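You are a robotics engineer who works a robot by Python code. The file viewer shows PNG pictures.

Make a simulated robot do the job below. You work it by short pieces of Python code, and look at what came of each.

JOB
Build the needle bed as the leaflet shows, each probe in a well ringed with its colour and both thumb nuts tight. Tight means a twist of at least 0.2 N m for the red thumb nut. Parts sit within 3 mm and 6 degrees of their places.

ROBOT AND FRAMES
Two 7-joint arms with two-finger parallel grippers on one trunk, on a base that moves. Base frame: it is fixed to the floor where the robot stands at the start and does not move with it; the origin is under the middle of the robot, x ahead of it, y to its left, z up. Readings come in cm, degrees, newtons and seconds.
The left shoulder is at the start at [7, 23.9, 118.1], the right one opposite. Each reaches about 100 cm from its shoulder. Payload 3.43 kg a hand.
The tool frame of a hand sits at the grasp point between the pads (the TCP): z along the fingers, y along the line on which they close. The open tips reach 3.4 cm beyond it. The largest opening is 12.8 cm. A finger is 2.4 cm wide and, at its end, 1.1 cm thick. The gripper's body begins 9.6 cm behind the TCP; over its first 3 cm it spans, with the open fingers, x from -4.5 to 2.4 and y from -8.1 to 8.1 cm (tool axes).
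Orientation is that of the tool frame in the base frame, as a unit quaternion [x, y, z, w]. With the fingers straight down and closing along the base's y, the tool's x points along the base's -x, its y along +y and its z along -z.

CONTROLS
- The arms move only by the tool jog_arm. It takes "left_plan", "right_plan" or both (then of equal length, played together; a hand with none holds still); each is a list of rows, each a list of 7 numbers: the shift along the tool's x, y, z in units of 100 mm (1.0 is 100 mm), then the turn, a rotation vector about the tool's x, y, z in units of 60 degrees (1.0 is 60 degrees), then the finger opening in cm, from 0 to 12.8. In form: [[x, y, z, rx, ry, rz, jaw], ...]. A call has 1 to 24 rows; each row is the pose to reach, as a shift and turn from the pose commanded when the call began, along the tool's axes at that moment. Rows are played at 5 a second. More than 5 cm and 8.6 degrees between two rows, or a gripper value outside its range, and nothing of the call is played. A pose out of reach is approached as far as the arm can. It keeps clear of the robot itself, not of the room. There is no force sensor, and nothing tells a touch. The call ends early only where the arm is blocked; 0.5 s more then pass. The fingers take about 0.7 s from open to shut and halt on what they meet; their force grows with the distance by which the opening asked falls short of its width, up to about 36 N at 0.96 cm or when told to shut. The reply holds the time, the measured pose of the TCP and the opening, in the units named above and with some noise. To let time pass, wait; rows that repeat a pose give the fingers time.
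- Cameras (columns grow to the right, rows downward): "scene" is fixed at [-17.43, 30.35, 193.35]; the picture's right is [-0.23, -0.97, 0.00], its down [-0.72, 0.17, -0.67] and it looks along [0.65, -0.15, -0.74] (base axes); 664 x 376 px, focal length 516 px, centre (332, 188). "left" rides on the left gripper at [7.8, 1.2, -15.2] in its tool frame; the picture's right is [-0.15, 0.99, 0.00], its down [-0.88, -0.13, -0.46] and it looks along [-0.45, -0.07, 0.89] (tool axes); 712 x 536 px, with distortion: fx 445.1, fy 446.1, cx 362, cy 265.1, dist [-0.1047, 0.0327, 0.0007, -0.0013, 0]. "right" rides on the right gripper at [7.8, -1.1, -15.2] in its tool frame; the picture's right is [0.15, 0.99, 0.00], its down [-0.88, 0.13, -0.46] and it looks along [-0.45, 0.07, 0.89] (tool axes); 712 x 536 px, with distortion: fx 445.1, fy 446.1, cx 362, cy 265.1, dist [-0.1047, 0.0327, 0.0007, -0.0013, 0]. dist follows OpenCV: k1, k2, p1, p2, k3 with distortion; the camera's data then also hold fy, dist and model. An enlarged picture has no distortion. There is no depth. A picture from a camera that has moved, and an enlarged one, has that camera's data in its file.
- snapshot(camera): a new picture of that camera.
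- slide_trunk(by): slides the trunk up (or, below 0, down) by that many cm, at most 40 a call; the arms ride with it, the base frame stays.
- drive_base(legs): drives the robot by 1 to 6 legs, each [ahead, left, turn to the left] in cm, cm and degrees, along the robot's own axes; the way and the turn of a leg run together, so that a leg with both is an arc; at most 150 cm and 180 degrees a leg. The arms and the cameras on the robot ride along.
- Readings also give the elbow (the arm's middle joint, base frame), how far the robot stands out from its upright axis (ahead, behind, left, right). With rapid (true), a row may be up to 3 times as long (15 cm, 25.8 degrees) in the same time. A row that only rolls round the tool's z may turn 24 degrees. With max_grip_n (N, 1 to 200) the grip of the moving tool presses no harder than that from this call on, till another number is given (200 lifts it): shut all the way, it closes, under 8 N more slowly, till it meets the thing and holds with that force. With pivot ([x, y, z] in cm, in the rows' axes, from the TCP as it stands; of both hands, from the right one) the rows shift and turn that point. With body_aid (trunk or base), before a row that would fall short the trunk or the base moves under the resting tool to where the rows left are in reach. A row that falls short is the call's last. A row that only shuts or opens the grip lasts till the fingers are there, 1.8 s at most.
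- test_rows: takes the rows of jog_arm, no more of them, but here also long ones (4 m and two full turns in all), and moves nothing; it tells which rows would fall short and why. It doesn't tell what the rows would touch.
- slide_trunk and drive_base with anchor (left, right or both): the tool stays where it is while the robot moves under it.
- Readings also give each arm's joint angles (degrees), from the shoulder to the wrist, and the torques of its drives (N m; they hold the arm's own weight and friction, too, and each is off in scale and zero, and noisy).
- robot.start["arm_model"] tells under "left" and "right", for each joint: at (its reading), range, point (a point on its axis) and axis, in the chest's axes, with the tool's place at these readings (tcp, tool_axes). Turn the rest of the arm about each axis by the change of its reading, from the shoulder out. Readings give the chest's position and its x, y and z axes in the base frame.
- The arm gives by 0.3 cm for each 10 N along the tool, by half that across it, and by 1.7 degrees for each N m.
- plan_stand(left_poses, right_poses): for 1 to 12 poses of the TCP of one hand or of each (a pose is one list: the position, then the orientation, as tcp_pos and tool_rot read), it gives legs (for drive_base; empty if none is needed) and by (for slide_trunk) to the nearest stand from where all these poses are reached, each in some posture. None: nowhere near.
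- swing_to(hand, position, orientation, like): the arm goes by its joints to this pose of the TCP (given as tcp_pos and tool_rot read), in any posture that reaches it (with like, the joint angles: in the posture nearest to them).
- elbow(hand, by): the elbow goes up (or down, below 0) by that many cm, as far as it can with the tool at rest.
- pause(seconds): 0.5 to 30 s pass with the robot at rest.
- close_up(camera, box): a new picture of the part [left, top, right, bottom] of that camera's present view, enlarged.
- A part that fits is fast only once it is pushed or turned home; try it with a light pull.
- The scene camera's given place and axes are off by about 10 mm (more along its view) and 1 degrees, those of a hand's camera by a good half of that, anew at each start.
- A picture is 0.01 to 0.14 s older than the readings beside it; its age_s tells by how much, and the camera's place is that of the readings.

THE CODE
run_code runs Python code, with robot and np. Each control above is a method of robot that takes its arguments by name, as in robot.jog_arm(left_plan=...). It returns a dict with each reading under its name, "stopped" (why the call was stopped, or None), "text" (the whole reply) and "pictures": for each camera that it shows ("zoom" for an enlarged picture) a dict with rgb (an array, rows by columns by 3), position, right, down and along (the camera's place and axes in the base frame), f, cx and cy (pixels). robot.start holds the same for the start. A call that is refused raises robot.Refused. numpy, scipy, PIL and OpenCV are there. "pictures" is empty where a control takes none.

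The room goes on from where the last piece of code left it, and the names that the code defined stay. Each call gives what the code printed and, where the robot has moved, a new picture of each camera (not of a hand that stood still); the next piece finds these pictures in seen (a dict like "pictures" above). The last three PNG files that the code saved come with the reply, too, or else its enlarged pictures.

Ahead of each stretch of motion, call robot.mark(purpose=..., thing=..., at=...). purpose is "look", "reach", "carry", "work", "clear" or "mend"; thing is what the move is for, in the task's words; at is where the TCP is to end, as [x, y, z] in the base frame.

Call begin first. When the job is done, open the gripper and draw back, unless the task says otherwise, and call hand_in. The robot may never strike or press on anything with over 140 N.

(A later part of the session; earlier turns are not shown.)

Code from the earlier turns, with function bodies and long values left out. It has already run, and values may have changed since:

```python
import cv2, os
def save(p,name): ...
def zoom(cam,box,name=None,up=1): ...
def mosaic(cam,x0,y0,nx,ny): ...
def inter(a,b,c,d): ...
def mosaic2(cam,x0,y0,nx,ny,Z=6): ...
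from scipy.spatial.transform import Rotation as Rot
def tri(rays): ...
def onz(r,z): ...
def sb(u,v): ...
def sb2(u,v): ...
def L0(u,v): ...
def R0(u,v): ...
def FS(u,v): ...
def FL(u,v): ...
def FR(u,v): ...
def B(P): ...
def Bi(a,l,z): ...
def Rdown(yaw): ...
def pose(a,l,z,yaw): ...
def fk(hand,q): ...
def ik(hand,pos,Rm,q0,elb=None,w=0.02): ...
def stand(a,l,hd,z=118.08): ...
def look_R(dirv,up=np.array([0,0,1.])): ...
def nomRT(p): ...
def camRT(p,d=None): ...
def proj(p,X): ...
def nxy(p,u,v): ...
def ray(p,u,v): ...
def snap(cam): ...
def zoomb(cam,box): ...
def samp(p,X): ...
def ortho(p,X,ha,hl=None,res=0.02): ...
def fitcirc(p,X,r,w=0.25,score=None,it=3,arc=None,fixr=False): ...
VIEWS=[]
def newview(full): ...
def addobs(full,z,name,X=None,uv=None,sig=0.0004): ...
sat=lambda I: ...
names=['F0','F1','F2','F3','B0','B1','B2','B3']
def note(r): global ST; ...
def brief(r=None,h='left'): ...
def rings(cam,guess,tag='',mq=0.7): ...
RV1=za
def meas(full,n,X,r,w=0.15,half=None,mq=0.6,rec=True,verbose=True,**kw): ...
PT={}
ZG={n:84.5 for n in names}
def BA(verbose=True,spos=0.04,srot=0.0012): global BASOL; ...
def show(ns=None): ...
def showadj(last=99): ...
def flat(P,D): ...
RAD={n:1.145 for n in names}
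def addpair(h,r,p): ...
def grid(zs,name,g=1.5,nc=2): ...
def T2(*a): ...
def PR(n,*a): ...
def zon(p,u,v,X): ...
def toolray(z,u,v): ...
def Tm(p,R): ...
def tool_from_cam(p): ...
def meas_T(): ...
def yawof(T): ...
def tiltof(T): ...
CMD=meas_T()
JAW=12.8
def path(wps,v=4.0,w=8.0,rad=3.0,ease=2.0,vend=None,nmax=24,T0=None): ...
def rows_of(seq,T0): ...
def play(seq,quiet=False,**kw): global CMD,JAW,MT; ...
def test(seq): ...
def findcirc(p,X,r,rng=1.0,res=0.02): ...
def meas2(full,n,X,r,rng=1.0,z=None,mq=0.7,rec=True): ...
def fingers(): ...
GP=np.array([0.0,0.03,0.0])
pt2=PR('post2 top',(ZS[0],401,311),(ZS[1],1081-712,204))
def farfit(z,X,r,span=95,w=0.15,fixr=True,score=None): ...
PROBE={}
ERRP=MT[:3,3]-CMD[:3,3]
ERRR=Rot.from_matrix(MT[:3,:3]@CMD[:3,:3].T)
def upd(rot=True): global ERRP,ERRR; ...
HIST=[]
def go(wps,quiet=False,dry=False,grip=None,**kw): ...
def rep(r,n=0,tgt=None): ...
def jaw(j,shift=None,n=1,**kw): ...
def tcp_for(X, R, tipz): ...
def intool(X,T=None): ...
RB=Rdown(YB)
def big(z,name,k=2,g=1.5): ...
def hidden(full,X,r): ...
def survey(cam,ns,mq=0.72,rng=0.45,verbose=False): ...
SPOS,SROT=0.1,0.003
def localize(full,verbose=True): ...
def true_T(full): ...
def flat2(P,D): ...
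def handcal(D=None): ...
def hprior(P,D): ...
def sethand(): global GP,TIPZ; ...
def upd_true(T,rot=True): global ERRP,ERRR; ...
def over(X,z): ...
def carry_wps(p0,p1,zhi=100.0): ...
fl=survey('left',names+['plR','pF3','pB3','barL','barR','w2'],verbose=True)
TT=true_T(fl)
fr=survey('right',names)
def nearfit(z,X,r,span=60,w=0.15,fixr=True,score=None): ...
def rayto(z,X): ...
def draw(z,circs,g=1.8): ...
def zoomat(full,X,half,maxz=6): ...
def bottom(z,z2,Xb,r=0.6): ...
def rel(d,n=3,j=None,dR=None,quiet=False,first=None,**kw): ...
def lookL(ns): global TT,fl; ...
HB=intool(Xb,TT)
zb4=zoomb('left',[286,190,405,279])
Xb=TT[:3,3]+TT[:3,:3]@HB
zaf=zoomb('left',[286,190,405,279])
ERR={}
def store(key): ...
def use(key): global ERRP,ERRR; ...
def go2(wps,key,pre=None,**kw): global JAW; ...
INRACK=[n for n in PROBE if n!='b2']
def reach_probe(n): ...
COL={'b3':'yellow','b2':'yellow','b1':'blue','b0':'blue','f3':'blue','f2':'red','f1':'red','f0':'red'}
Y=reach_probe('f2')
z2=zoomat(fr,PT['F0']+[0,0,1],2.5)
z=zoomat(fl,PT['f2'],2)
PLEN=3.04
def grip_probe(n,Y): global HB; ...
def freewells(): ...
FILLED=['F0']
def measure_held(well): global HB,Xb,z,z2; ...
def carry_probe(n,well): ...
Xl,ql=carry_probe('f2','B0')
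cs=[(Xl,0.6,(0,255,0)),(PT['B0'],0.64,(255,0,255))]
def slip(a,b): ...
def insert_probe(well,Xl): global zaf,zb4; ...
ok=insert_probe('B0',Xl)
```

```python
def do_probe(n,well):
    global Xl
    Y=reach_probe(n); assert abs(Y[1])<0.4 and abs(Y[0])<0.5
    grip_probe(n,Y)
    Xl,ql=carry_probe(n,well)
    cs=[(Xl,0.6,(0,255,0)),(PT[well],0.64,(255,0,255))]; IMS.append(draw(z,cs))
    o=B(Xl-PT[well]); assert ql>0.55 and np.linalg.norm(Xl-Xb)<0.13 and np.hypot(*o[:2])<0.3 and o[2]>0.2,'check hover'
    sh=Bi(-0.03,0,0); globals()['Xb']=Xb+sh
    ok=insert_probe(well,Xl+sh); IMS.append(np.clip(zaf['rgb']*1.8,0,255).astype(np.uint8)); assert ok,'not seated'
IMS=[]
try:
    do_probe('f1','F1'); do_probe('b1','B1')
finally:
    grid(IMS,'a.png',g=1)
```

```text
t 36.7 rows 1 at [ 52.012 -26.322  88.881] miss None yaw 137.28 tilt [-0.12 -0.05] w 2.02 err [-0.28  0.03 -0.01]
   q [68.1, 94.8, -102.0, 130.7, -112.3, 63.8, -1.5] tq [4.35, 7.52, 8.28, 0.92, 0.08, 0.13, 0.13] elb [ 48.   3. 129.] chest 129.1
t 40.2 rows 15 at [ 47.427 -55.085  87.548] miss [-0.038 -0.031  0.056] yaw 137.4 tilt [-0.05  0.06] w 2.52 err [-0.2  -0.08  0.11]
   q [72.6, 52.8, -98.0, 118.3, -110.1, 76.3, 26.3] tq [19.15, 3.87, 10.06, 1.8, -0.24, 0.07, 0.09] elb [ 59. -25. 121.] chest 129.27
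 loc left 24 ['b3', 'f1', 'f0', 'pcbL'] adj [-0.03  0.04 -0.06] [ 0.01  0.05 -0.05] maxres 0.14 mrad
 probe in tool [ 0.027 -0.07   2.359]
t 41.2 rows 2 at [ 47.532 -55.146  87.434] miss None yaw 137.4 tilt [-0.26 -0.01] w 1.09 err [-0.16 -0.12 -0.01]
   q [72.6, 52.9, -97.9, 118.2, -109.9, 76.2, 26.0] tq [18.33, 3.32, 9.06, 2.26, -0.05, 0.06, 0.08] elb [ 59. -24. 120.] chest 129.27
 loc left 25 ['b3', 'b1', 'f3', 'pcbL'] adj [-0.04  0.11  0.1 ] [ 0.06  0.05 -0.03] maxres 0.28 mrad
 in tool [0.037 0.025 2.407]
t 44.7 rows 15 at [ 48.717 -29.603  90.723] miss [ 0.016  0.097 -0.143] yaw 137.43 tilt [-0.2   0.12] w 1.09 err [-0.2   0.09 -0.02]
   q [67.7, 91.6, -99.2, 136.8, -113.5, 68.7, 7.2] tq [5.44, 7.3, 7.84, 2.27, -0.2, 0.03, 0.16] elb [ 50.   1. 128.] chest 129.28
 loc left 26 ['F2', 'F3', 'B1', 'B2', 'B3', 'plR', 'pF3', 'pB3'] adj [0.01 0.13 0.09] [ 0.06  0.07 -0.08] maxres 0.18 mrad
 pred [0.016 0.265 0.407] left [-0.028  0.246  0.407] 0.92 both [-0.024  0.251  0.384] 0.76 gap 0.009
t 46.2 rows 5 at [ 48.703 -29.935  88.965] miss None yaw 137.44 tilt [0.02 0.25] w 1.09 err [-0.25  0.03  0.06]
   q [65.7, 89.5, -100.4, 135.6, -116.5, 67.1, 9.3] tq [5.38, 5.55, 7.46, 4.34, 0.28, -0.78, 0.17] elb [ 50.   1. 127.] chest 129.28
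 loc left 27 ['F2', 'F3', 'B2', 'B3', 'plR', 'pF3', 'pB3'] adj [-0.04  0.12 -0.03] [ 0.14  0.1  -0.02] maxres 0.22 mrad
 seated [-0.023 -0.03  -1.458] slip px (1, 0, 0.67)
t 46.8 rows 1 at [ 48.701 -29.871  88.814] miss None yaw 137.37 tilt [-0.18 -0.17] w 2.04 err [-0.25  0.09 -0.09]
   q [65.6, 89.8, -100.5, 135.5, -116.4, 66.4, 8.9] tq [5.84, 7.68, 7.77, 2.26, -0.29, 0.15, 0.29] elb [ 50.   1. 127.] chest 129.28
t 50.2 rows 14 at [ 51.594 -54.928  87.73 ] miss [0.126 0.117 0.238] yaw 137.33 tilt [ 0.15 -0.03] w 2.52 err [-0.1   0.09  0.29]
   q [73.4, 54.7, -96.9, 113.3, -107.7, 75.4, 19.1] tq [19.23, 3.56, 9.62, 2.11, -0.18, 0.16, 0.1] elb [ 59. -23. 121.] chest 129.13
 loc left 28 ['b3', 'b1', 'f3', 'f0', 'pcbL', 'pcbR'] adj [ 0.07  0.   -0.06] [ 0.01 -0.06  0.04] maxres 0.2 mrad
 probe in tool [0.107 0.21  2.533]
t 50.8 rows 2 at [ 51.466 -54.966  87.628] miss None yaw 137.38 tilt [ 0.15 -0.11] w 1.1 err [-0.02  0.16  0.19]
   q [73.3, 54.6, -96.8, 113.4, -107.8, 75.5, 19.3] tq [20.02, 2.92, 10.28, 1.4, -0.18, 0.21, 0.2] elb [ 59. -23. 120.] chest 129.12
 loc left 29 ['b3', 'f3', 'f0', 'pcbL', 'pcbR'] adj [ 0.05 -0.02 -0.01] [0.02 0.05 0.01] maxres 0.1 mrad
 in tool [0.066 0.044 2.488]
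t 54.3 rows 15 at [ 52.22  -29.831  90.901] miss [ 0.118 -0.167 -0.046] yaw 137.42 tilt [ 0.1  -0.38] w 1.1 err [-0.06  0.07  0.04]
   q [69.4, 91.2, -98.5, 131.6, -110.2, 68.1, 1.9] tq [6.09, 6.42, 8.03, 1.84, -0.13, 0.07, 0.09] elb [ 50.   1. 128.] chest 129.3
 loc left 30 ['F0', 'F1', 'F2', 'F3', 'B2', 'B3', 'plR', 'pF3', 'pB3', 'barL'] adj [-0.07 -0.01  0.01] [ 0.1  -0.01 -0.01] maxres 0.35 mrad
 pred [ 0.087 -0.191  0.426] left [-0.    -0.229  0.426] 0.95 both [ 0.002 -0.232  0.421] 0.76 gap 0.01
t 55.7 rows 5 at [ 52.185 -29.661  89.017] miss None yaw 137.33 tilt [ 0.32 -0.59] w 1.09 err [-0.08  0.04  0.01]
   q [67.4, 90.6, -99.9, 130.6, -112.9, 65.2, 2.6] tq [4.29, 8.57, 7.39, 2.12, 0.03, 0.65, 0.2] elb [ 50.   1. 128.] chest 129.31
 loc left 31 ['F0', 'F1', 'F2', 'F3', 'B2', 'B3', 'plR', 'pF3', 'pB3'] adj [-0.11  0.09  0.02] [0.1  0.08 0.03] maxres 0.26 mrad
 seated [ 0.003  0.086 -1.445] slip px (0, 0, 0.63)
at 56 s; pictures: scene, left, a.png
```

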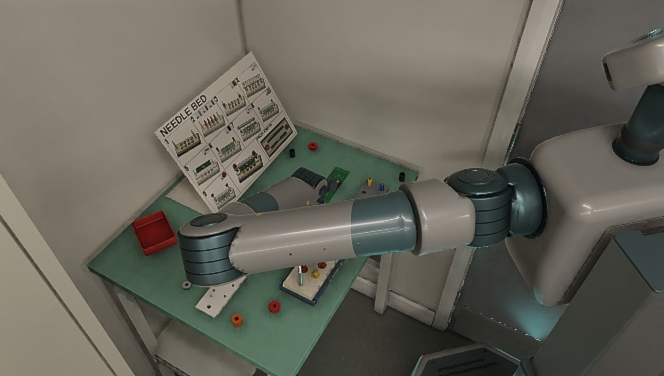

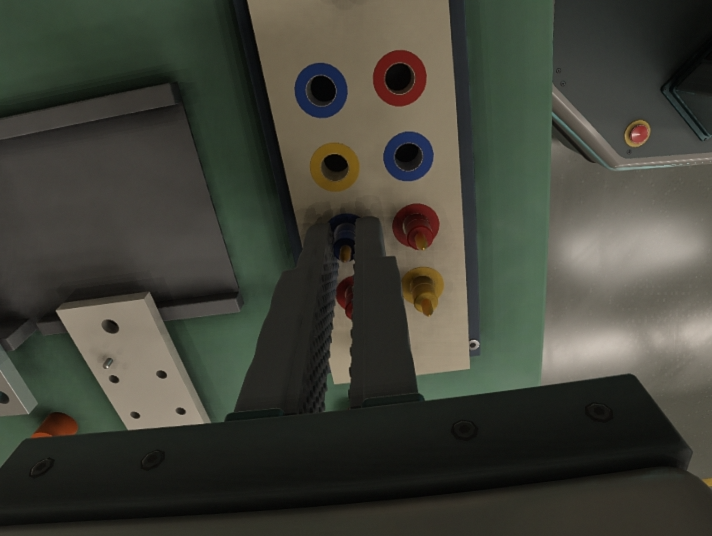

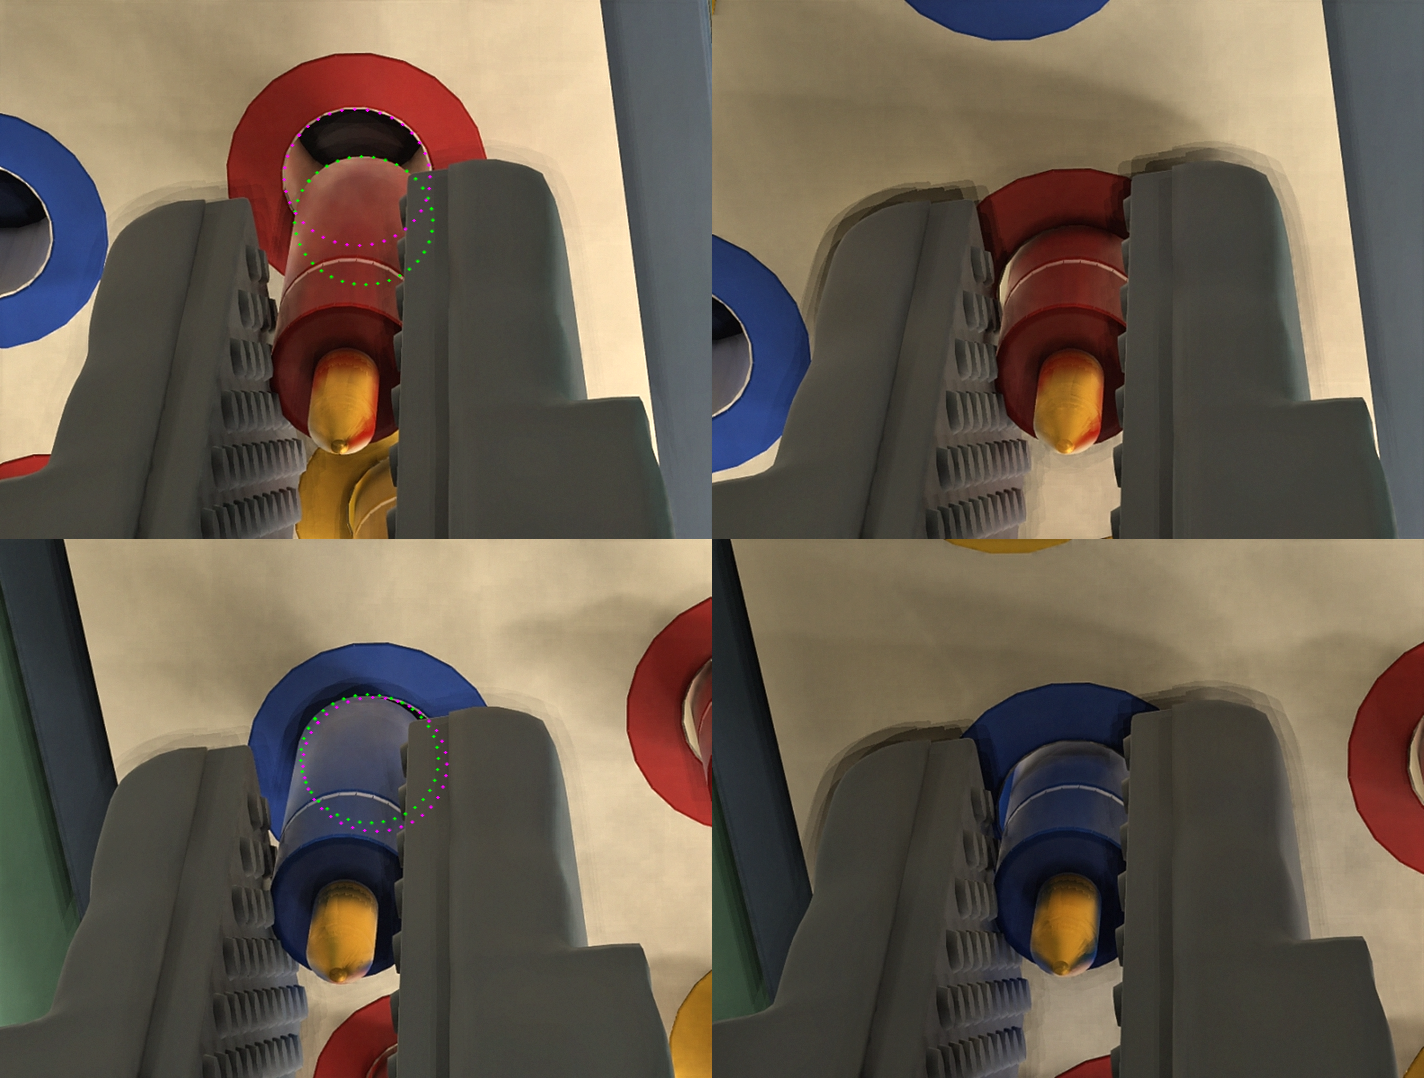

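```python
ERRH={'rack':[],'bed':[]}
def store(key):
    upd_true(TT); ERRH.setdefault(key,[]).append((ERRP.copy(),ERRR)); h=ERRH[key][-5:]
    ERR[key]=(np.mean([e[0] for e in h],0),Rot.concatenate([e[1] for e in h]).mean())
for key,p in (('rack',Bi(-0.12,-0.02,0.06)),('bed',Bi(-0.19,0.08,0.06))):
    R_=Rot.concatenate([Rot.from_matrix(m[:3,:3]@c_[:3,:3].T) for c_,m in HIST]+[ERR['rack'][1],ERR['bed'][1]]).mean()
    ERRH[key]=[(p,R_)]*2; ERR[key]=(p,R_)
IMS=[]
try:
    do_probe('f3','F2'); do_probe('b3','B2')
finally:
    grid(IMS,'a.png',g=1)
```

```text
t 56.3 rows 1 at [ 52.07  -29.39   89.043] miss None yaw 137.44 tilt [-0.03 -0.12] w 2.0 err [-0.19  0.31  0.04]
   q [67.3, 90.4, -99.9, 130.3, -112.4, 65.6, 2.4] tq [7.03, 7.42, 8.85, 2.29, 0.0, 0.18, 0.05] elb [ 50.   1. 128.] chest 129.3
t 60.1 rows 16 at [ 47.316 -62.361  87.693] miss [-0.171 -0.088  0.202] yaw 137.33 tilt [-0.03 -0.19] w 2.49 err [-0.29 -0.11  0.26]
   q [75.0, 43.9, -97.4, 109.6, -106.7, 77.0, 25.9] tq [21.37, 2.29, 10.63, 2.22, -0.25, 0.14, 0.15] elb [ 58. -31. 120.] chest 128.77
 loc left 32 ['f3', 'pcbL', 'pcbR'] adj [0.12 0.09 0.03] [0.   0.02 0.03] maxres 0.16 mrad
 probe in tool [-0.005 -0.058  2.589]
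t 60.8 rows 2 at [ 47.532 -62.323  87.502] miss None yaw 137.42 tilt [ 0.   -0.21] w 1.12 err [-0.13 -0.07  0.31]
   q [74.8, 44.0, -97.4, 109.5, -106.8, 76.9, 25.8] tq [19.42, 0.88, 9.3, 1.89, 0.07, 0.11, 0.01] elb [ 58. -31. 120.] chest 128.79
 loc left 33 ['b3', 'pcbL', 'pcbR'] adj [-0.09  0.09  0.14] [-0.08  0.04 -0.03] maxres 0.19 mrad
 in tool [ 0.029 -0.064  2.499]
t 64.7 rows 17 at [ 48.776 -33.09   91.126] miss [0.068 0.022 0.169] yaw 137.31 tilt [0.22 0.16] w 1.11 err [-0.12  0.1   0.23]
   q [69.6, 86.3, -98.5, 136.4, -112.9, 71.8, 11.6] tq [7.32, 5.62, 7.91, 2.59, -0.2, 0.05, 0.17] elb [ 52.  -1. 127.] chest 129.29
 loc left 34 ['F3', 'B2', 'B3', 'plR', 'pF3', 'pB3'] adj [-0.03  0.05  0.02] [-0.01  0.07  0.01] maxres 0.13 mrad
 pred [0.034 0.103 0.644] left [0.037 0.091 0.644] 0.92 both [0.041 0.112 0.598] 0.63 gap 0.005
t 66.0 rows 5 at [ 48.814 -33.278  89.029] miss None yaw 137.36 tilt [0.12 0.12] w 1.11 err [-0.08  0.02  0.21]
   q [67.3, 84.7, -99.7, 134.8, -115.6, 69.6, 12.7] tq [7.79, 6.21, 8.49, 2.21, -0.35, -0.33, -0.03] elb [ 52.  -2. 126.] chest 129.29
 loc left 35 ['F3', 'B3', 'plR', 'pF3', 'pB3'] adj [-0.11  0.07  0.01] [ 0.07  0.11 -0.01] maxres 0.17 mrad
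 seated [ 0.001 -0.035 -1.45 ] slip px (0, 0, 0.38)
t 66.6 rows 1 at [ 48.851 -33.338  88.93 ] miss None yaw 137.26 tilt [-0.02  0.15] w 2.0 err [-0.04 -0.04  0.11]
   q [67.2, 84.5, -99.7, 134.6, -115.6, 69.5, 12.6] tq [7.34, 8.36, 7.99, 2.92, -0.24, 0.06, 0.1] elb [ 52.  -2. 126.] chest 129.28
t 70.1 rows 15 at [ 51.432 -62.196  87.604] miss [-0.059  0.064  0.113] yaw 137.42 tilt [ 0.09 -0.13] w 2.59 err [-0.2   0.05  0.25]
   q [75.2, 45.3, -96.7, 104.2, -104.8, 76.1, 18.9] tq [22.52, 2.01, 10.33, 2.22, -0.21, 0.08, 0.18] elb [ 59. -30. 120.] chest 128.93
 loc left 36 ['b3', 'pcbR'] adj [ 0.07 -0.02 -0.01] [ 0.   -0.04 -0.07] maxres 0.03 mrad
 probe in tool [0.027 0.031 2.456]
t 70.6 rows 1 at [ 51.518 -62.371  87.641] miss None yaw 137.44 tilt [-0.08 -0.13] w 1.1 err [-0.11 -0.13  0.29]
   q [75.2, 45.3, -96.7, 104.0, -104.7, 76.0, 18.8] tq [22.57, 1.66, 11.24, 1.27, -0.11, 0.11, 0.06] elb [ 59. -31. 120.] chest 128.93
t 74.6 rows 17 at [ 52.006 -33.226  90.776] miss [-0.106 -0.117 -0.138] yaw 137.5 tilt [-0.08 -0.24] w 1.1 err [-0.29 -0.01 -0.01]
   q [70.8, 86.4, -98.0, 131.1, -109.6, 70.6, 5.8] tq [8.31, 5.5, 8.15, 1.68, -0.17, 0.07, 0.08] elb [ 52.  -2. 127.] chest 128.9
 loc left 37 ['F1', 'F2', 'F3', 'B3', 'plR', 'pF3', 'pB3', 'barL'] adj [-0.05  0.07  0.05] [ 0.13  0.06 -0.01] maxres 0.32 mrad
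 pred [-0.147 -0.025  0.378] left [-0.204 -0.016  0.378] 0.84 both [-0.196  0.025  0.285] 0.57 gap 0.007
t 76.0 rows 5 at [ 52.179 -33.313  89.025] miss None yaw 137.41 tilt [-0.16 -0.16] w 1.1 err [-0.32 -0.1   0.04]
   q [69.0, 85.4, -98.9, 129.4, -111.2, 68.5, 5.9] tq [8.22, 6.83, 8.98, 1.37, -0.54, 0.2, 0.12] elb [ 52.  -2. 126.] chest 128.9
 loc left 38 ['F0', 'F1', 'F2', 'F3', 'B3', 'plR', 'pF3', 'pB3'] adj [0.01 0.12 0.04] [0.11 0.09 0.02] maxres 0.2 mrad
 seated [ 0.065 -0.051 -1.376] slip px (0, 0, 0.47)
at 76 s; pictures: scene, left, a.png
```

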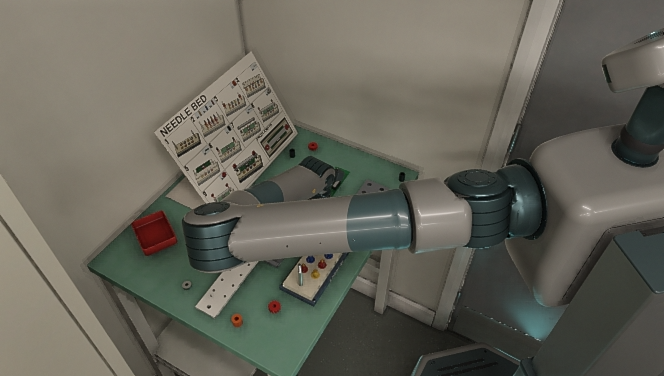

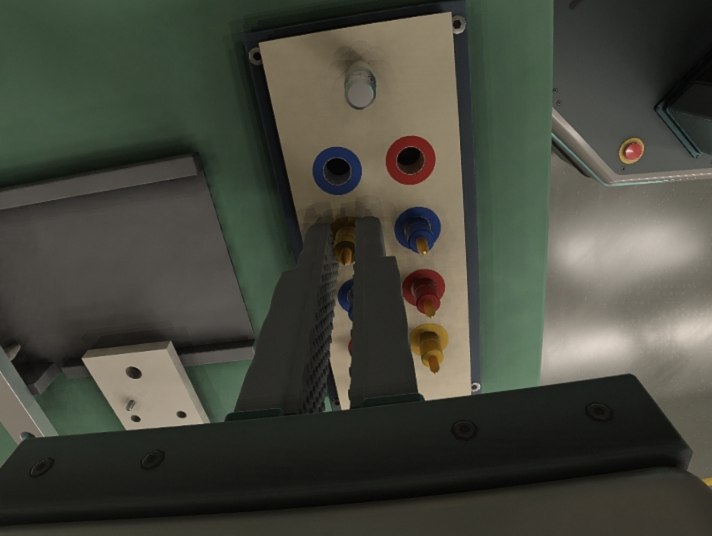

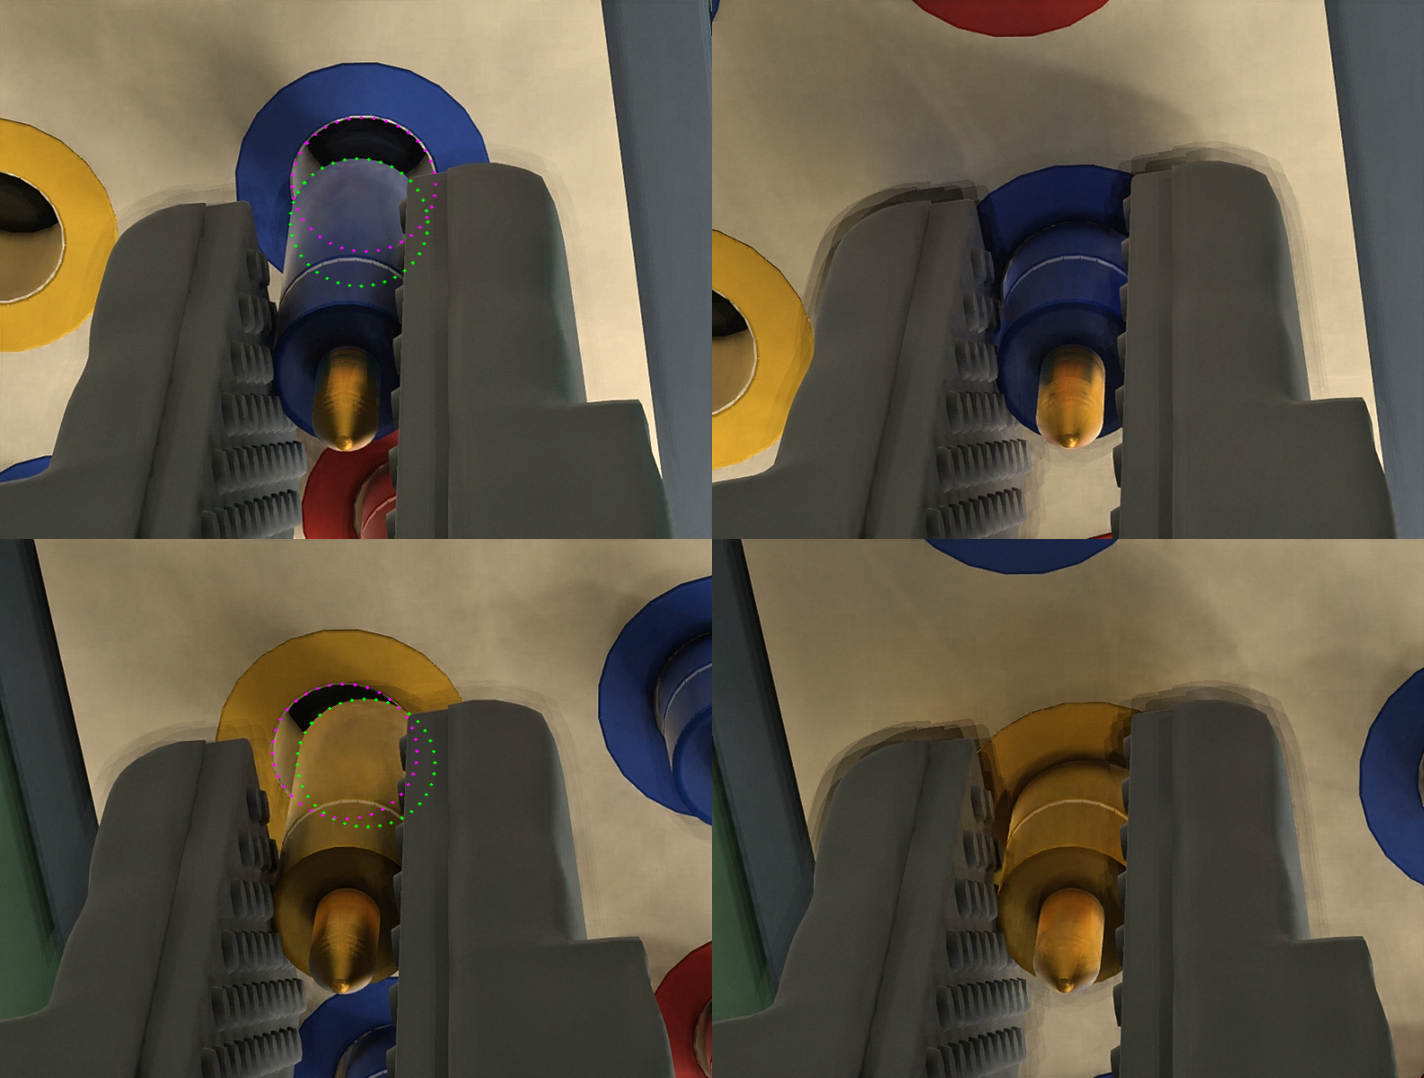

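```python
zs=[]
X=np.array([*pt2[:2],93.6]); zp=zoomat(fl,X,0.9); Xa,r_,q=fitcirc(zp,X,0.32,w=0.12); print('post top',B(Xa),r_,q); zs.append(draw(zp,[(Xa,r_,(0,255,0))]))
zq=zoomat(fr,X,0.9); Xc,r2,q=fitcirc(zq,X,r_,w=0.12); print(B(Xc),r2,q); zs.append(draw(zq,[(Xc,r2,(0,255,0))]))
print(*[B(v) if i==0 else v for i,v in enumerate(tri([rayto(zp,Xa),rayto(zq,Xc)]))])
Xs=onz(ray(fl,459,24),83.6); zp=zoomat(fl,Xs,0.9); X1,r_,q=fitcirc(zp,Xs,0.36,w=0.15); print('screw',B(X1),r_,q); zs.append(draw(zp,[(X1,r_,(0,255,0))]))
zq=zoomat(fr,X1,0.9); X2=findcirc(zq,X1,r_,0.5); X2,r2,q=fitcirc(zq,X2,r_,w=0.1); print(B(X2),r2,q); zs.append(draw(zq,[(X2,r2,(0,255,0))]))
print(*[B(v) if i==0 else v for i,v in enumerate(tri([rayto(zp,X1),rayto(zq,X2)]))])
grid(zs,'b.png',g=1)
def do_probe(n,well):
    global Xl,Xb
    Y=reach_probe(n); assert abs(Y[1])<0.4 and abs(Y[0])<0.5
    grip_probe(n,Y)
    Xl,ql=carry_probe(n,well)
    cs=[(Xl,0.6,(0,255,0)),(PT[well],0.64,(255,0,255))]; IMS.append(draw(z,cs))
    o=B(Xl-PT[well]); assert ql>0.55 and np.linalg.norm(Xl-Xb)<0.13 and np.hypot(*o[:2])<0.3 and o[2]>0.2,'check hover'
    Xb=(Xb+Xl)/2
    ok=insert_probe(well,Xl); IMS.append(np.clip(zaf['rgb']*1.8,0,255).astype(np.uint8)); assert ok,'not seated'
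IMS=[]
try:
    do_probe('f0','F3'); do_probe('b0','B3')
finally:
    grid(IMS,'a.png',g=1)
```

```text
post top [ 50.442 -40.628  93.6  ] 0.3231024487271071 0.7222222222222222
[ 50.512 -40.6    93.6  ] 0.30124941526558857 0.8666666666666667
[ 50.441 -40.63   93.635] [0.002 0.002]
screw [ 45.962 -41.966  83.6  ] 0.37258335381118657 0.7888888888888889
[ 45.747 -42.031  83.6  ] 0.38161434502562086 0.9888888888888889
[ 45.929 -41.962  83.438] [0.005 0.005]
t 76.6 rows 1 at [ 52.231 -33.188  89.051] miss None yaw 137.44 tilt [ 0.14 -0.01] w 2.0 err [-0.27  0.02  0.07]
   q [68.9, 85.3, -98.9, 129.6, -111.7, 68.8, 6.3] tq [7.54, 6.61, 8.68, 1.83, -0.24, 0.29, 0.15] elb [ 52.  -2. 126.] chest 128.9
t 79.7 rows 13 at [ 47.571 -51.301  87.348] miss [ 0.117  0.156 -0.144] yaw 137.45 tilt [ 0.18 -0.04] w 2.5 err [-0.02  0.15  0.02]
   q [72.2, 57.7, -98.7, 122.8, -111.7, 75.8, 26.3] tq [17.58, 4.07, 9.01, 3.02, -0.32, 0.07, 0.1] elb [ 59. -21. 121.] chest 128.94
 loc left 39 ['f0', 'pcbL'] adj [-0.14  0.    0.11] [ 0.01  0.04 -0.03] maxres 0.11 mrad
 probe in tool [ 0.169 -0.021  2.328]
t 80.3 rows 1 at [ 47.565 -51.267  87.333] miss None yaw 137.45 tilt [ 0.1  -0.07] w 1.09 err [-0.02  0.18  0.  ]
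   q [72.1, 57.8, -98.7, 122.8, -111.7, 75.7, 26.2] tq [16.82, 5.16, 8.94, 2.22, -0.06, 0.16, 0.11] elb [ 59. -21. 121.] chest 128.94
t 83.8 rows 14 at [ 48.863 -36.276  90.555] miss [ 0.147  0.099 -0.232] yaw 137.46 tilt [ 0.09 -0.05] w 1.09 err [-0.07  0.2  -0.13]
   q [69.9, 81.2, -98.1, 134.8, -112.7, 73.0, 15.0] tq [8.83, 4.76, 8.6, 2.14, -0.18, 0.16, 0.04] elb [ 54.  -5. 126.] chest 129.18
 loc left 40 ['B3', 'plR'] adj [-0.1   0.05  0.07] [0.09 0.11 0.  ] maxres 0.07 mrad
 pred [0.058 0.199 0.303] left [0.095 0.191 0.303] 0.97 both [0.104 0.2   0.243] 0.59 gap 0.029
t 85.2 rows 5 at [ 48.799 -36.507  89.066] miss None yaw 137.62 tilt [0.09 0.39] w 1.08 err [-0.05  0.18  0.12]
   q [72.3, 79.5, -103.2, 133.4, -114.4, 71.2, 16.3] tq [11.37, 2.92, 9.2, 2.76, -0.5, -0.93, 0.14] elb [ 54.  -5. 125.] chest 129.13
 loc left 41 ['plR'] adj [-0.03  0.02 -0.01] [-0.03  0.04  0.05] maxres 0.02 mrad
 seated [ 0.038 -0.069 -1.283] slip px (-1, 0, 0.51)
t 85.7 rows 1 at [ 48.694 -36.801  88.892] miss None yaw 137.59 tilt [ 0.22 -0.01] w 1.98 err [-0.16 -0.11 -0.05]
   q [72.2, 79.5, -103.1, 133.6, -114.9, 70.8, 16.6] tq [9.65, 5.96, 8.28, 2.58, -0.21, 0.12, 0.14] elb [ 54.  -6. 125.] chest 129.09
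t 88.8 rows 12 at [ 51.56  -51.471  87.347] miss [ 0.103 -0.025 -0.145] yaw 137.08 tilt [ 0.06 -0.11] w 2.62 err [-0.04 -0.    0.01]
   q [73.9, 59.2, -99.4, 117.2, -108.8, 73.5, 18.8] tq [17.29, 3.18, 9.7, 2.04, -0.14, 0.11, 0.22] elb [ 59. -20. 122.] chest 129.09
 loc left 42 ['b0', 'pcbL'] adj [-0.06  0.13  0.04] [0.05 0.14 0.05] maxres 0.04 mrad
 probe in tool [0.146 0.017 2.264]
t 89.3 rows 1 at [ 51.556 -51.445  87.335] miss None yaw 137.08 tilt [-0.01 -0.11] w 1.11 err [-0.04  0.02  0.  ]
   q [73.9, 59.3, -99.4, 117.2, -108.7, 73.5, 18.8] tq [17.52, 3.77, 10.11, 1.94, -0.16, 0.13, 0.02] elb [ 59. -20. 122.] chest 129.09
t 92.6 rows 14 at [ 52.417 -36.433  90.685] miss [ 0.302 -0.043 -0.038] yaw 137.17 tilt [-0.   -0.11] w 1.11 err [0.09 0.1  0.04]
   q [71.6, 81.3, -97.9, 129.0, -109.4, 71.9, 8.4] tq [9.98, 5.95, 8.8, 2.01, -0.24, 0.03, 0.19] elb [ 54.  -4. 126.] chest 129.3
 loc left 43 ['F0', 'F1', 'F2', 'F3', 'plR'] adj [-0.1  -0.02  0.02] [ 0.    0.06 -0.  ] maxres 0.22 mrad
 pred [ 0.19  -0.053  0.439] left [ 0.184 -0.091  0.439] 0.97 both [ 0.19  -0.065  0.379] 0.67 gap 0.005
t 94.1 rows 5 at [ 52.059 -36.51   88.813] miss None yaw 137.12 tilt [-0.01 -0.05] w 1.11 err [-0.08 -0.05  0.04]
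   q [69.5, 80.5, -98.8, 128.3, -111.9, 69.9, 9.5] tq [8.45, 5.6, 8.21, 3.7, 0.45, -0.13, 0.05] elb [ 54.  -5. 125.] chest 129.3
 loc left 44 ['F1', 'F2', 'F3', 'plR'] adj [-0.02  0.11  0.02] [0.19 0.01 0.08] maxres 0.16 mrad
 seated [-0.037  0.033 -1.415] slip px (0, 0, 0.78)
at 94 s; pictures: scene, left, b.png, a.png
```

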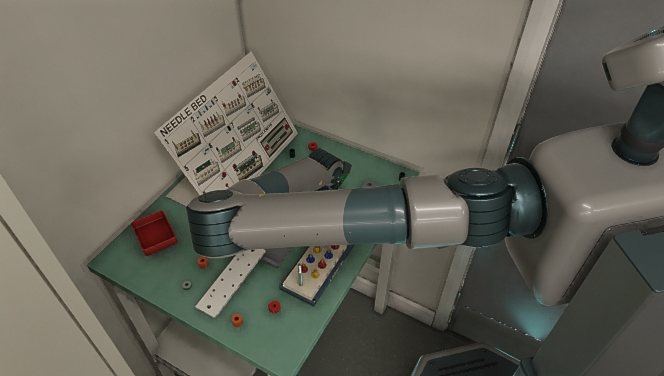

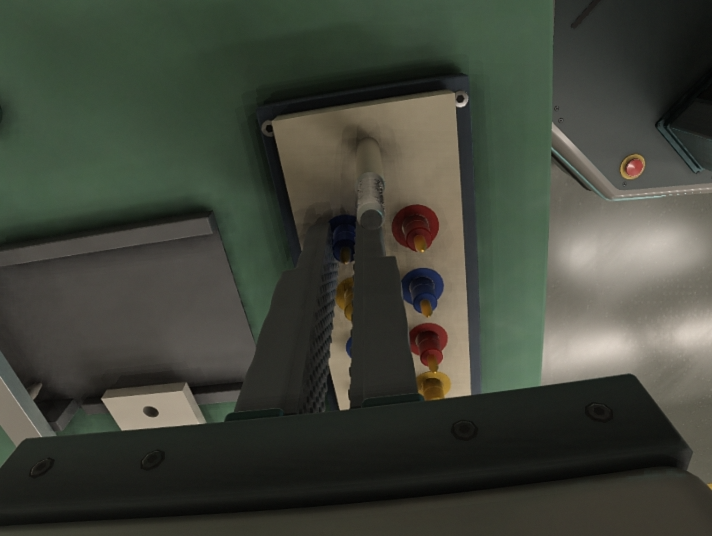

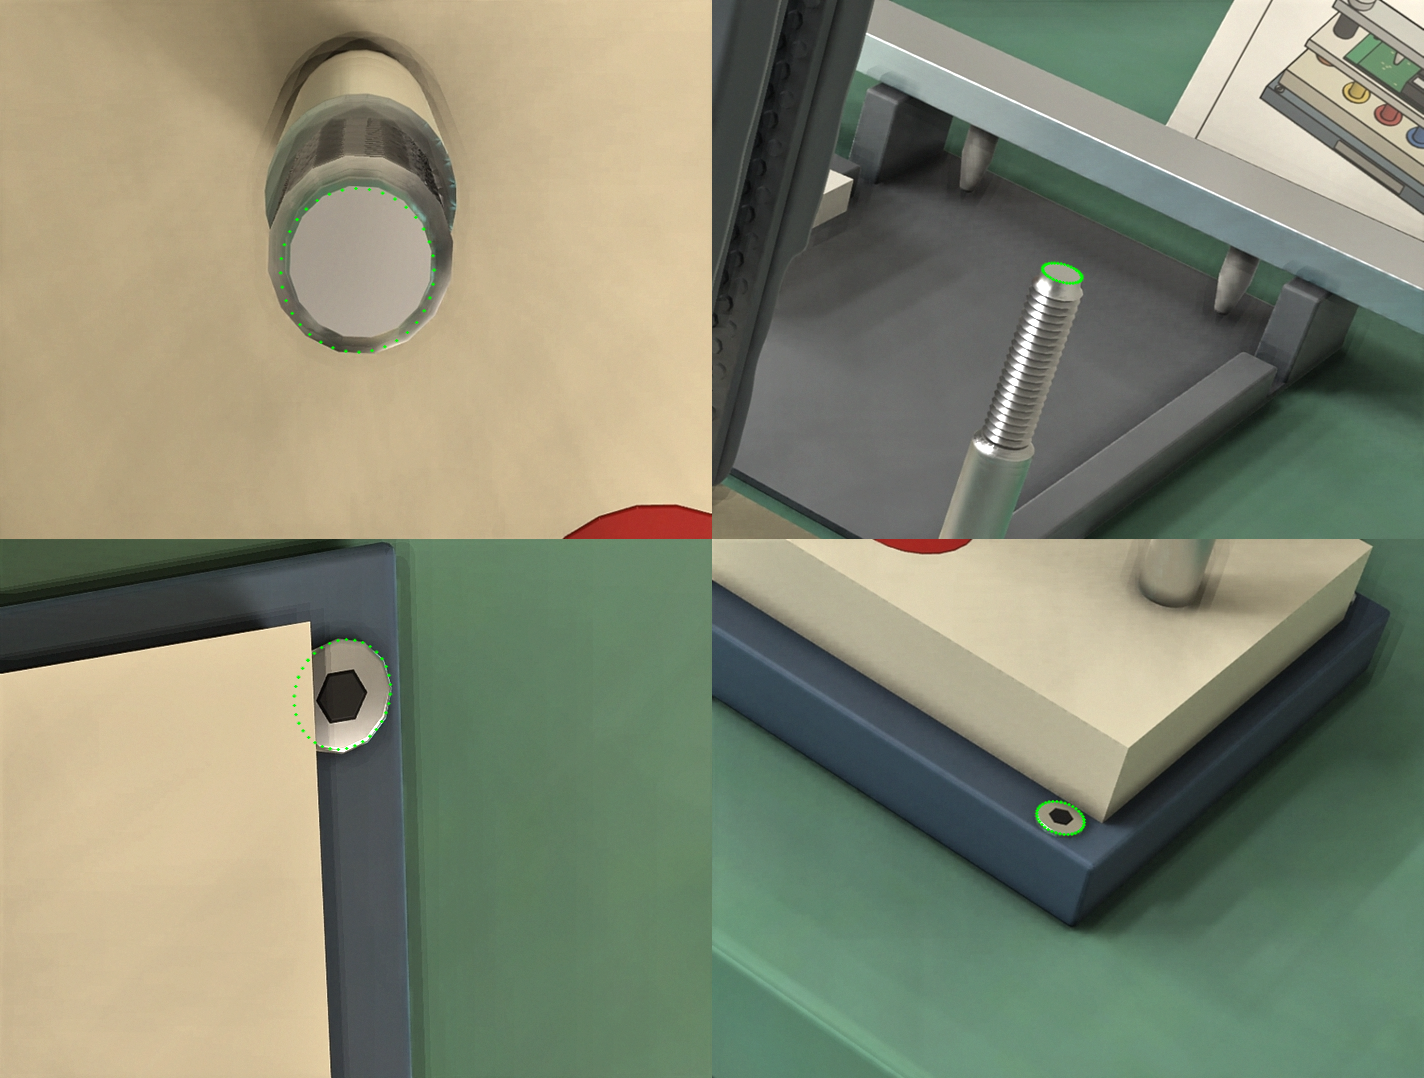

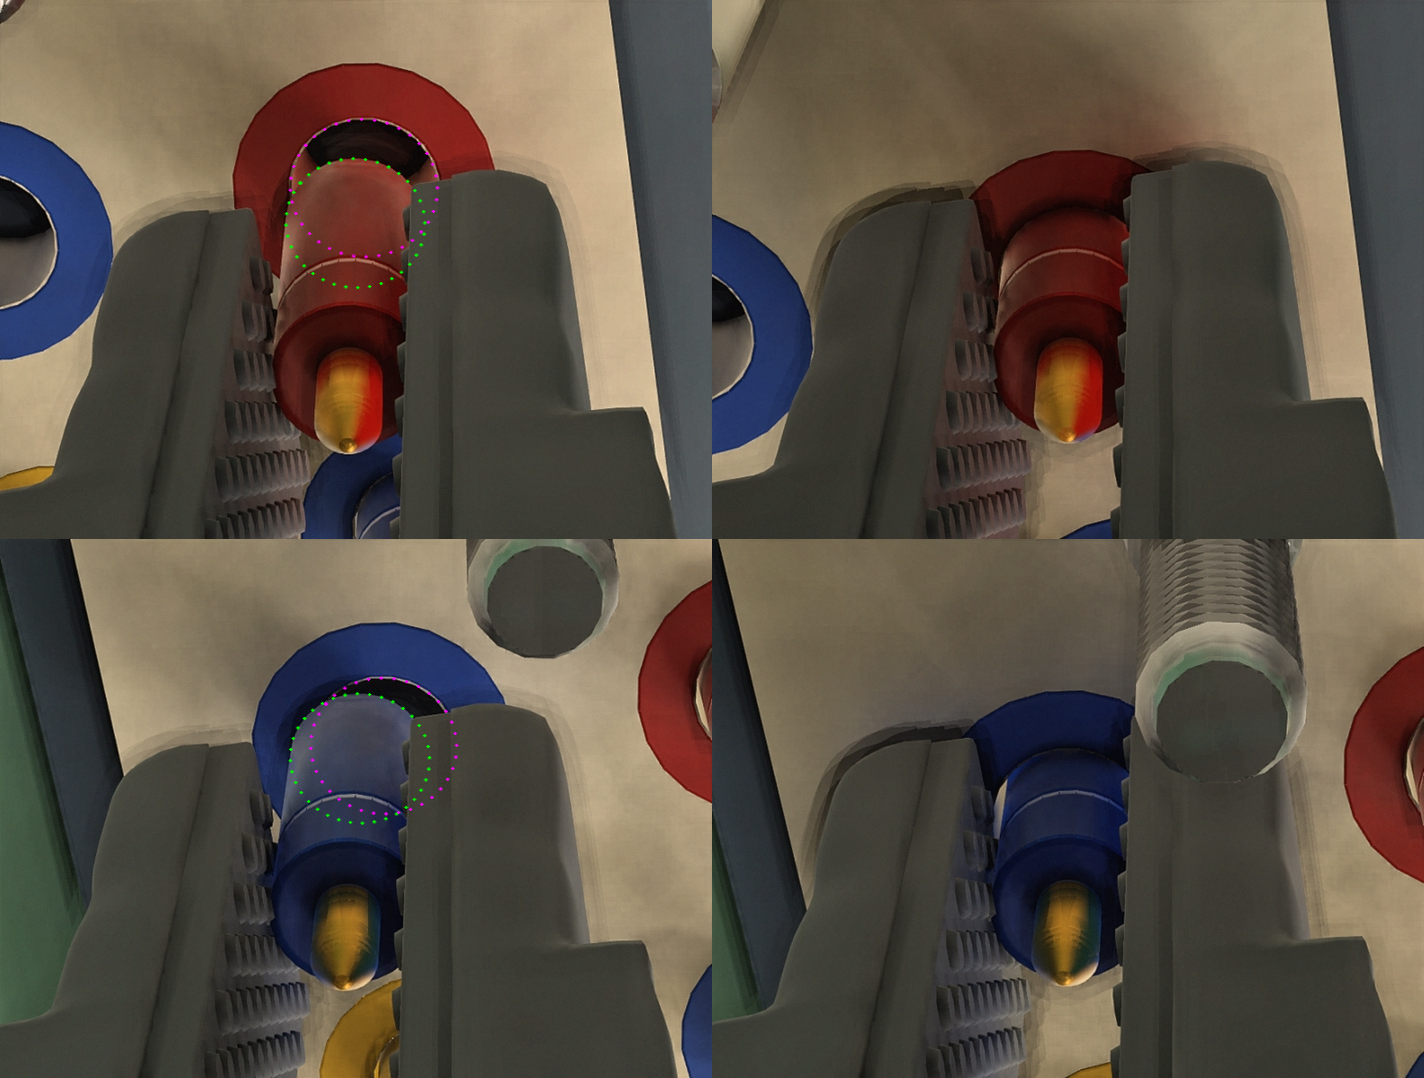

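```python
import time
t0=time.time(); BA(spos=SPOS,srot=SROT); sethand(); print(time.time()-t0)
show(['F0','B3','plL','plR','barL','barR','or1','or2','nut1','w2','pcbL','pcbR','b2','nut2','bk2'])
fr['adj']=VIEWS[fr['vid']]['adj']; fl['adj']=VIEWS[fl['vid']]['adj']; TT=true_T(fl)
c0=np.mean([PT[n] for n in names],0); ax=np.mean([PT[r+'0']-PT[r+'3'] for r in 'FB'],0); ax[2]=0; ax/=np.linalg.norm(ax); ay=np.array([ax[1],-ax[0],0])
ZB=c0[2]; print('bed',B(c0),np.degrees(np.arctan2(ax[1],ax[0])))
POST={'L':c0+9.2*ax,'R':c0-9.2*ax}
fs=survey('scene',['F0','plL','pF1','pF2','or1','or2','nut1'])
for n in ('or1','or2'):
    zq=zoomat(fr,PT[n],2); X,r_,q=farfit(zq,PT[n],1.15,fixr=False,w=0.2); print(n,r_,q)
    for h in (1.8,1.9,2.0):
        X,r_,q=nearfit(zq,PT[n]-[0,0,h],1.2,w=0.3,span=70); print('  ',h,B(X-PT[n]),q)
X=onz(ray(RV1|{'adj':VIEWS[6]['adj']},272,177),PT['w2'][2]); print('w1',B(X)); PT['w1']=X; ZG['w1']=X[2]
X=meas2(fs,'w1',X,0.44,rng=0.4)[0]
for s1 in (1,-1):
    for s2 in (1,-1):
        X=c0+s1*10.5*ax+s2*4.5*ay; X[2]=ZB-1.53; n='sc'+('L' if s1>0 else 'R')+('B' if s2>0 else 'F'); PT[n]=X; RAD[n]=0.38; ZG[n]=X[2]; print(n,B(X))
fr=survey('right',['F0','F1','F2','F3','scLF','scRF','or1','or2','nut1','w1','w2','pcbL','pcbR','plR','barR'],verbose=True); localize(fr)
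grid([draw(zoomat(fr,POST['L']+[0,0,8],2),[(POST['L']+[0,0,8.65],0.29,(0,255,0)),(POST['L']+[0,0,5.7],0.495,(0,255,0))]),draw(zoomat(fr,PT['or2'],2),[(PT['or2'],1.2,(0,255,0)),(PT['or2']-[0,0,1.9],1.2,(0,255,0))])],'a.png',g=1)
```

```text
scene [-0.588 -0.183 -0.881] [ 0.464  0.37  -0.14 ] +- [0.347 0.359 0.219] [0.148 0.148 0.088]
left [ 0.752 -0.586 -1.098] [-0.258 -0.127  0.078] +- [0.043 0.052 0.074] [0.064 0.064 0.08 ]
right [-0.13  -0.726 -0.08 ] [-0.04   0.017 -0.358] +- [0.079 0.094 0.095] [0.098 0.102 0.103]
cost 62.0 n 593 rms mrad 0.04541990446393464
  worst pcbR 9 left [-0.259  0.019]
  worst B2 4 right [ 0.156 -0.029]
  worst barR 7 left [ 0.079 -0.153]
hand [-0.021  0.001  3.475  0.091]
1.5676813125610352
F0 [ 48.737 -26.389  84.945] +- [0.037 0.038 0.088]
B3 [ 52.161 -36.589  84.946] +- [0.038 0.037 0.088]
plL [67.246 -7.147 82.822] +- [0.061 0.074 0.104]
plR [ 67.296 -25.543  83.772] +- [0.046 0.053 0.093]
barL [ 75.748 -22.229  85.32 ] +- [0.055 0.068 0.096]
barR [ 75.755 -40.623  85.348] +- [0.057 0.068 0.095]
or1 [ 76.484 -16.436  83.945] +- [0.061 0.078 0.1  ]
or2 [59.025 -7.452 83.944] +- [0.052 0.063 0.095]
nut1 [ 53.393 -14.855  83.428] +- [0.096 0.055 0.224]
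w2 [ 70.048 -45.43   82.769] +- [0.053 0.061 0.095]
pcbL [ 62.679 -50.871  82.136] +- [0.047 0.051 0.092]
pcbR [ 62.97  -64.269  82.128] +- [0.057 0.054 0.095]
b2 [ 51.496 -58.692  85.13 ] +- [0.046 0.044 0.089]
nut2 [ 74.542 -68.46   83.481] +- [0.086 0.07  0.128]
bk2 [ 78.325 -62.336  84.404] +- [0.079 0.072 0.117]
bed [ 50.449 -31.489  84.945] 137.42480717554628
or1 1.196685719556312 0.84375
   1.8 [-0.323 -0.188 -1.8  ] 0.8936170212765957
   1.9 [-0.115 -0.059 -1.9  ] 0.8723404255319149
   2.0 [ 0.094  0.071 -2.   ] 0.8723404255319149
or2 1.1914684692885773 0.984375
   1.8 [-0.317  0.25  -1.8  ] 0.2553191489361702
   1.9 [-0.135 -0.169 -1.9  ] 0.9148936170212766
   2.0 [ 0.013 -0.009 -2.   ] 0.9148936170212766
w1 [75.951 -9.311 82.769]
scene 45 w1 [75.978 -9.336 82.769] d [ 0.027 -0.025] r 0.431 q 0.97 True
scLB [ 54.926 -20.979  83.415]
scLF [ 45.926 -20.998  83.415]
scRB [ 54.971 -41.979  83.415]
scRF [ 45.971 -41.998  83.415]
right F0 [-0.019  0.013  0.   ] 1.149 0.9 True
right F1 [-0.02   0.025  0.   ] 1.148 0.91 True
right F2 [-0.01   0.033  0.   ] 1.148 0.87 True
right F3 [-0.008  0.039  0.   ] 1.148 0.9 True
right scLF [-0.029  0.013  0.   ] 0.386 0.79 True
right scRF [-0.009  0.039  0.   ] 0.384 0.99 True
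right or1 [0.039 0.085 0.   ] 0.532 0.91 True
right or2 [-0.028 -0.004  0.   ] 0.53 0.93 True
right nut1 [-0.011  0.025  0.   ] 0.43 0.92 True
right w1 [0.018 0.008 0.   ] 0.432 0.92 True
right w2 [0.033 0.06  0.   ] 0.432 0.99 True
right pcbL [0.029 0.068 0.   ] 0.249 0.91 True
right pcbR [0.055 0.063 0.   ] 0.252 0.86 True
right plR [-0.007  0.041  0.   ] 0.526 0.62 False
right barR [0.043 0.051 0.   ] 0.545 0.74 True
 loc right 46 ['F0', 'F1', 'F2', 'F3', 'scLF', 'scRF', 'or1', 'or2', 'nut1', 'w1', 'w2', 'pcbL', 'pcbR', 'barR'] adj [ 0.   -0.07  0.06] [-0.03  0.07 -0.01] maxres 0.49 mrad
at 94 s; pictures: a.png
```

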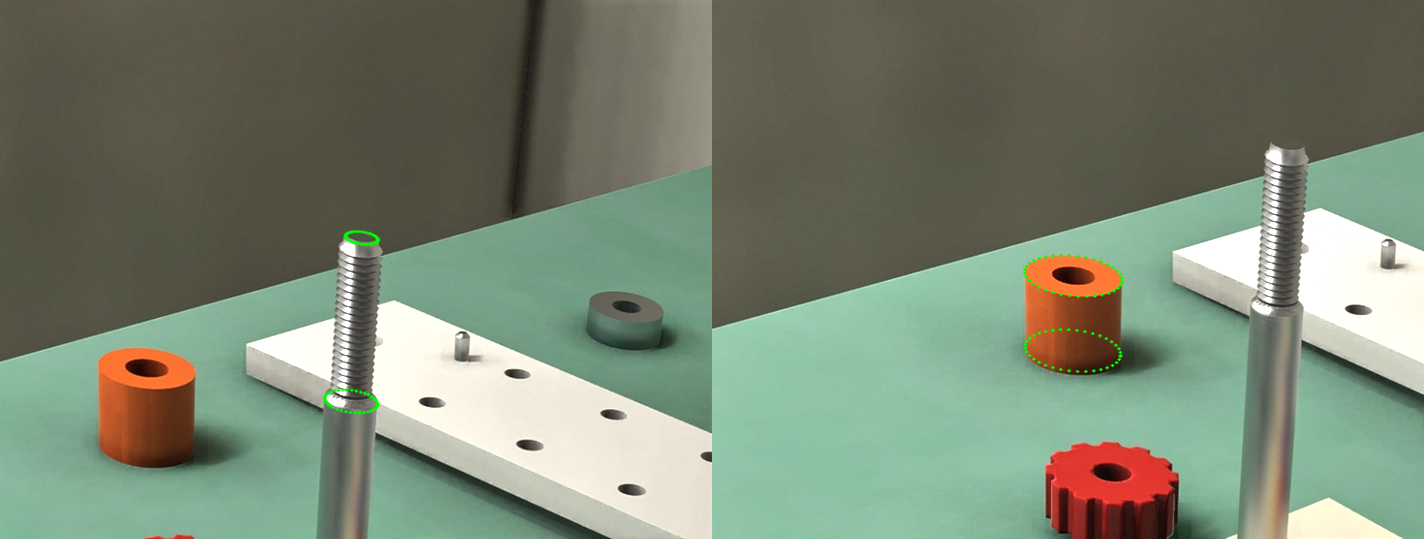

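```python
ZT=81.95
p0=TT[:3,3]; g=tcp_for(PT['or2'],RB,ZT+0.55)
robot.mark(purpose='clear',thing='probe in its well',at=over(p0,99).tolist())
jaw(2.0)
robot.mark(purpose='reach',thing='orange spacer',at=g.tolist())
w=[(over(p0,99.3),None,2.1),(Bi(56.3,-20,99.3),RB,3.6),(over(g,g[2]+6.5),RB,3.8),(g,RB,3.8)]
go2(w,'bed',v=[3.5,4,4,2.5],ease=2.2)
LMLEFT=['plL','pF1','pF2','pF3','pB2','pB3','plR','or1','or2','nut1','w1','scLF','scLB','F0','B0','barL']
lookL(LMLEFT); store('left'); print(intool(PT['or2'],TT)-GP)
z=zoomat(fl,PT['or2'],2.2); z2=zoomat(fr,c0+[0,0,1.5],4.5); grid([z,z2],'a.png')
```

```text
t 94.8 rows 1 at [ 52.024 -36.463  88.867] miss None yaw 137.14 tilt [ 0.02 -0.1 ] w 1.97 err [-0.12 -0.    0.09]
   q [69.4, 80.4, -98.8, 128.3, -111.9, 69.8, 9.6] tq [10.63, 6.89, 9.11, 2.27, -0.05, 0.07, 0.06] elb [ 54.  -5. 125.] chest 129.3
t 98.8 rows 16 at [58.971 -7.618 85.832] miss [-0.055 -0.146 -0.143] yaw 137.07 tilt [0.07 0.08] w 3.84 err [-0.23 -0.   -0.06]
   q [80.3, 110.3, -118.0, 109.5, -100.7, 54.1, -40.7] tq [-2.06, 3.02, 8.15, 0.0, -0.07, 0.1, 0.17] elb [ 39.  11. 130.] chest 129.35
 loc left 47 ['plL', 'pF1', 'pF2', 'pB2', 'or2', 'nut1'] adj [ 0.08 -0.01  0.02] [0.03 0.06 0.06] maxres 0.26 mrad
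[-0.132  0.018  1.917]
at 99 s; pictures: scene, left, a.png
```

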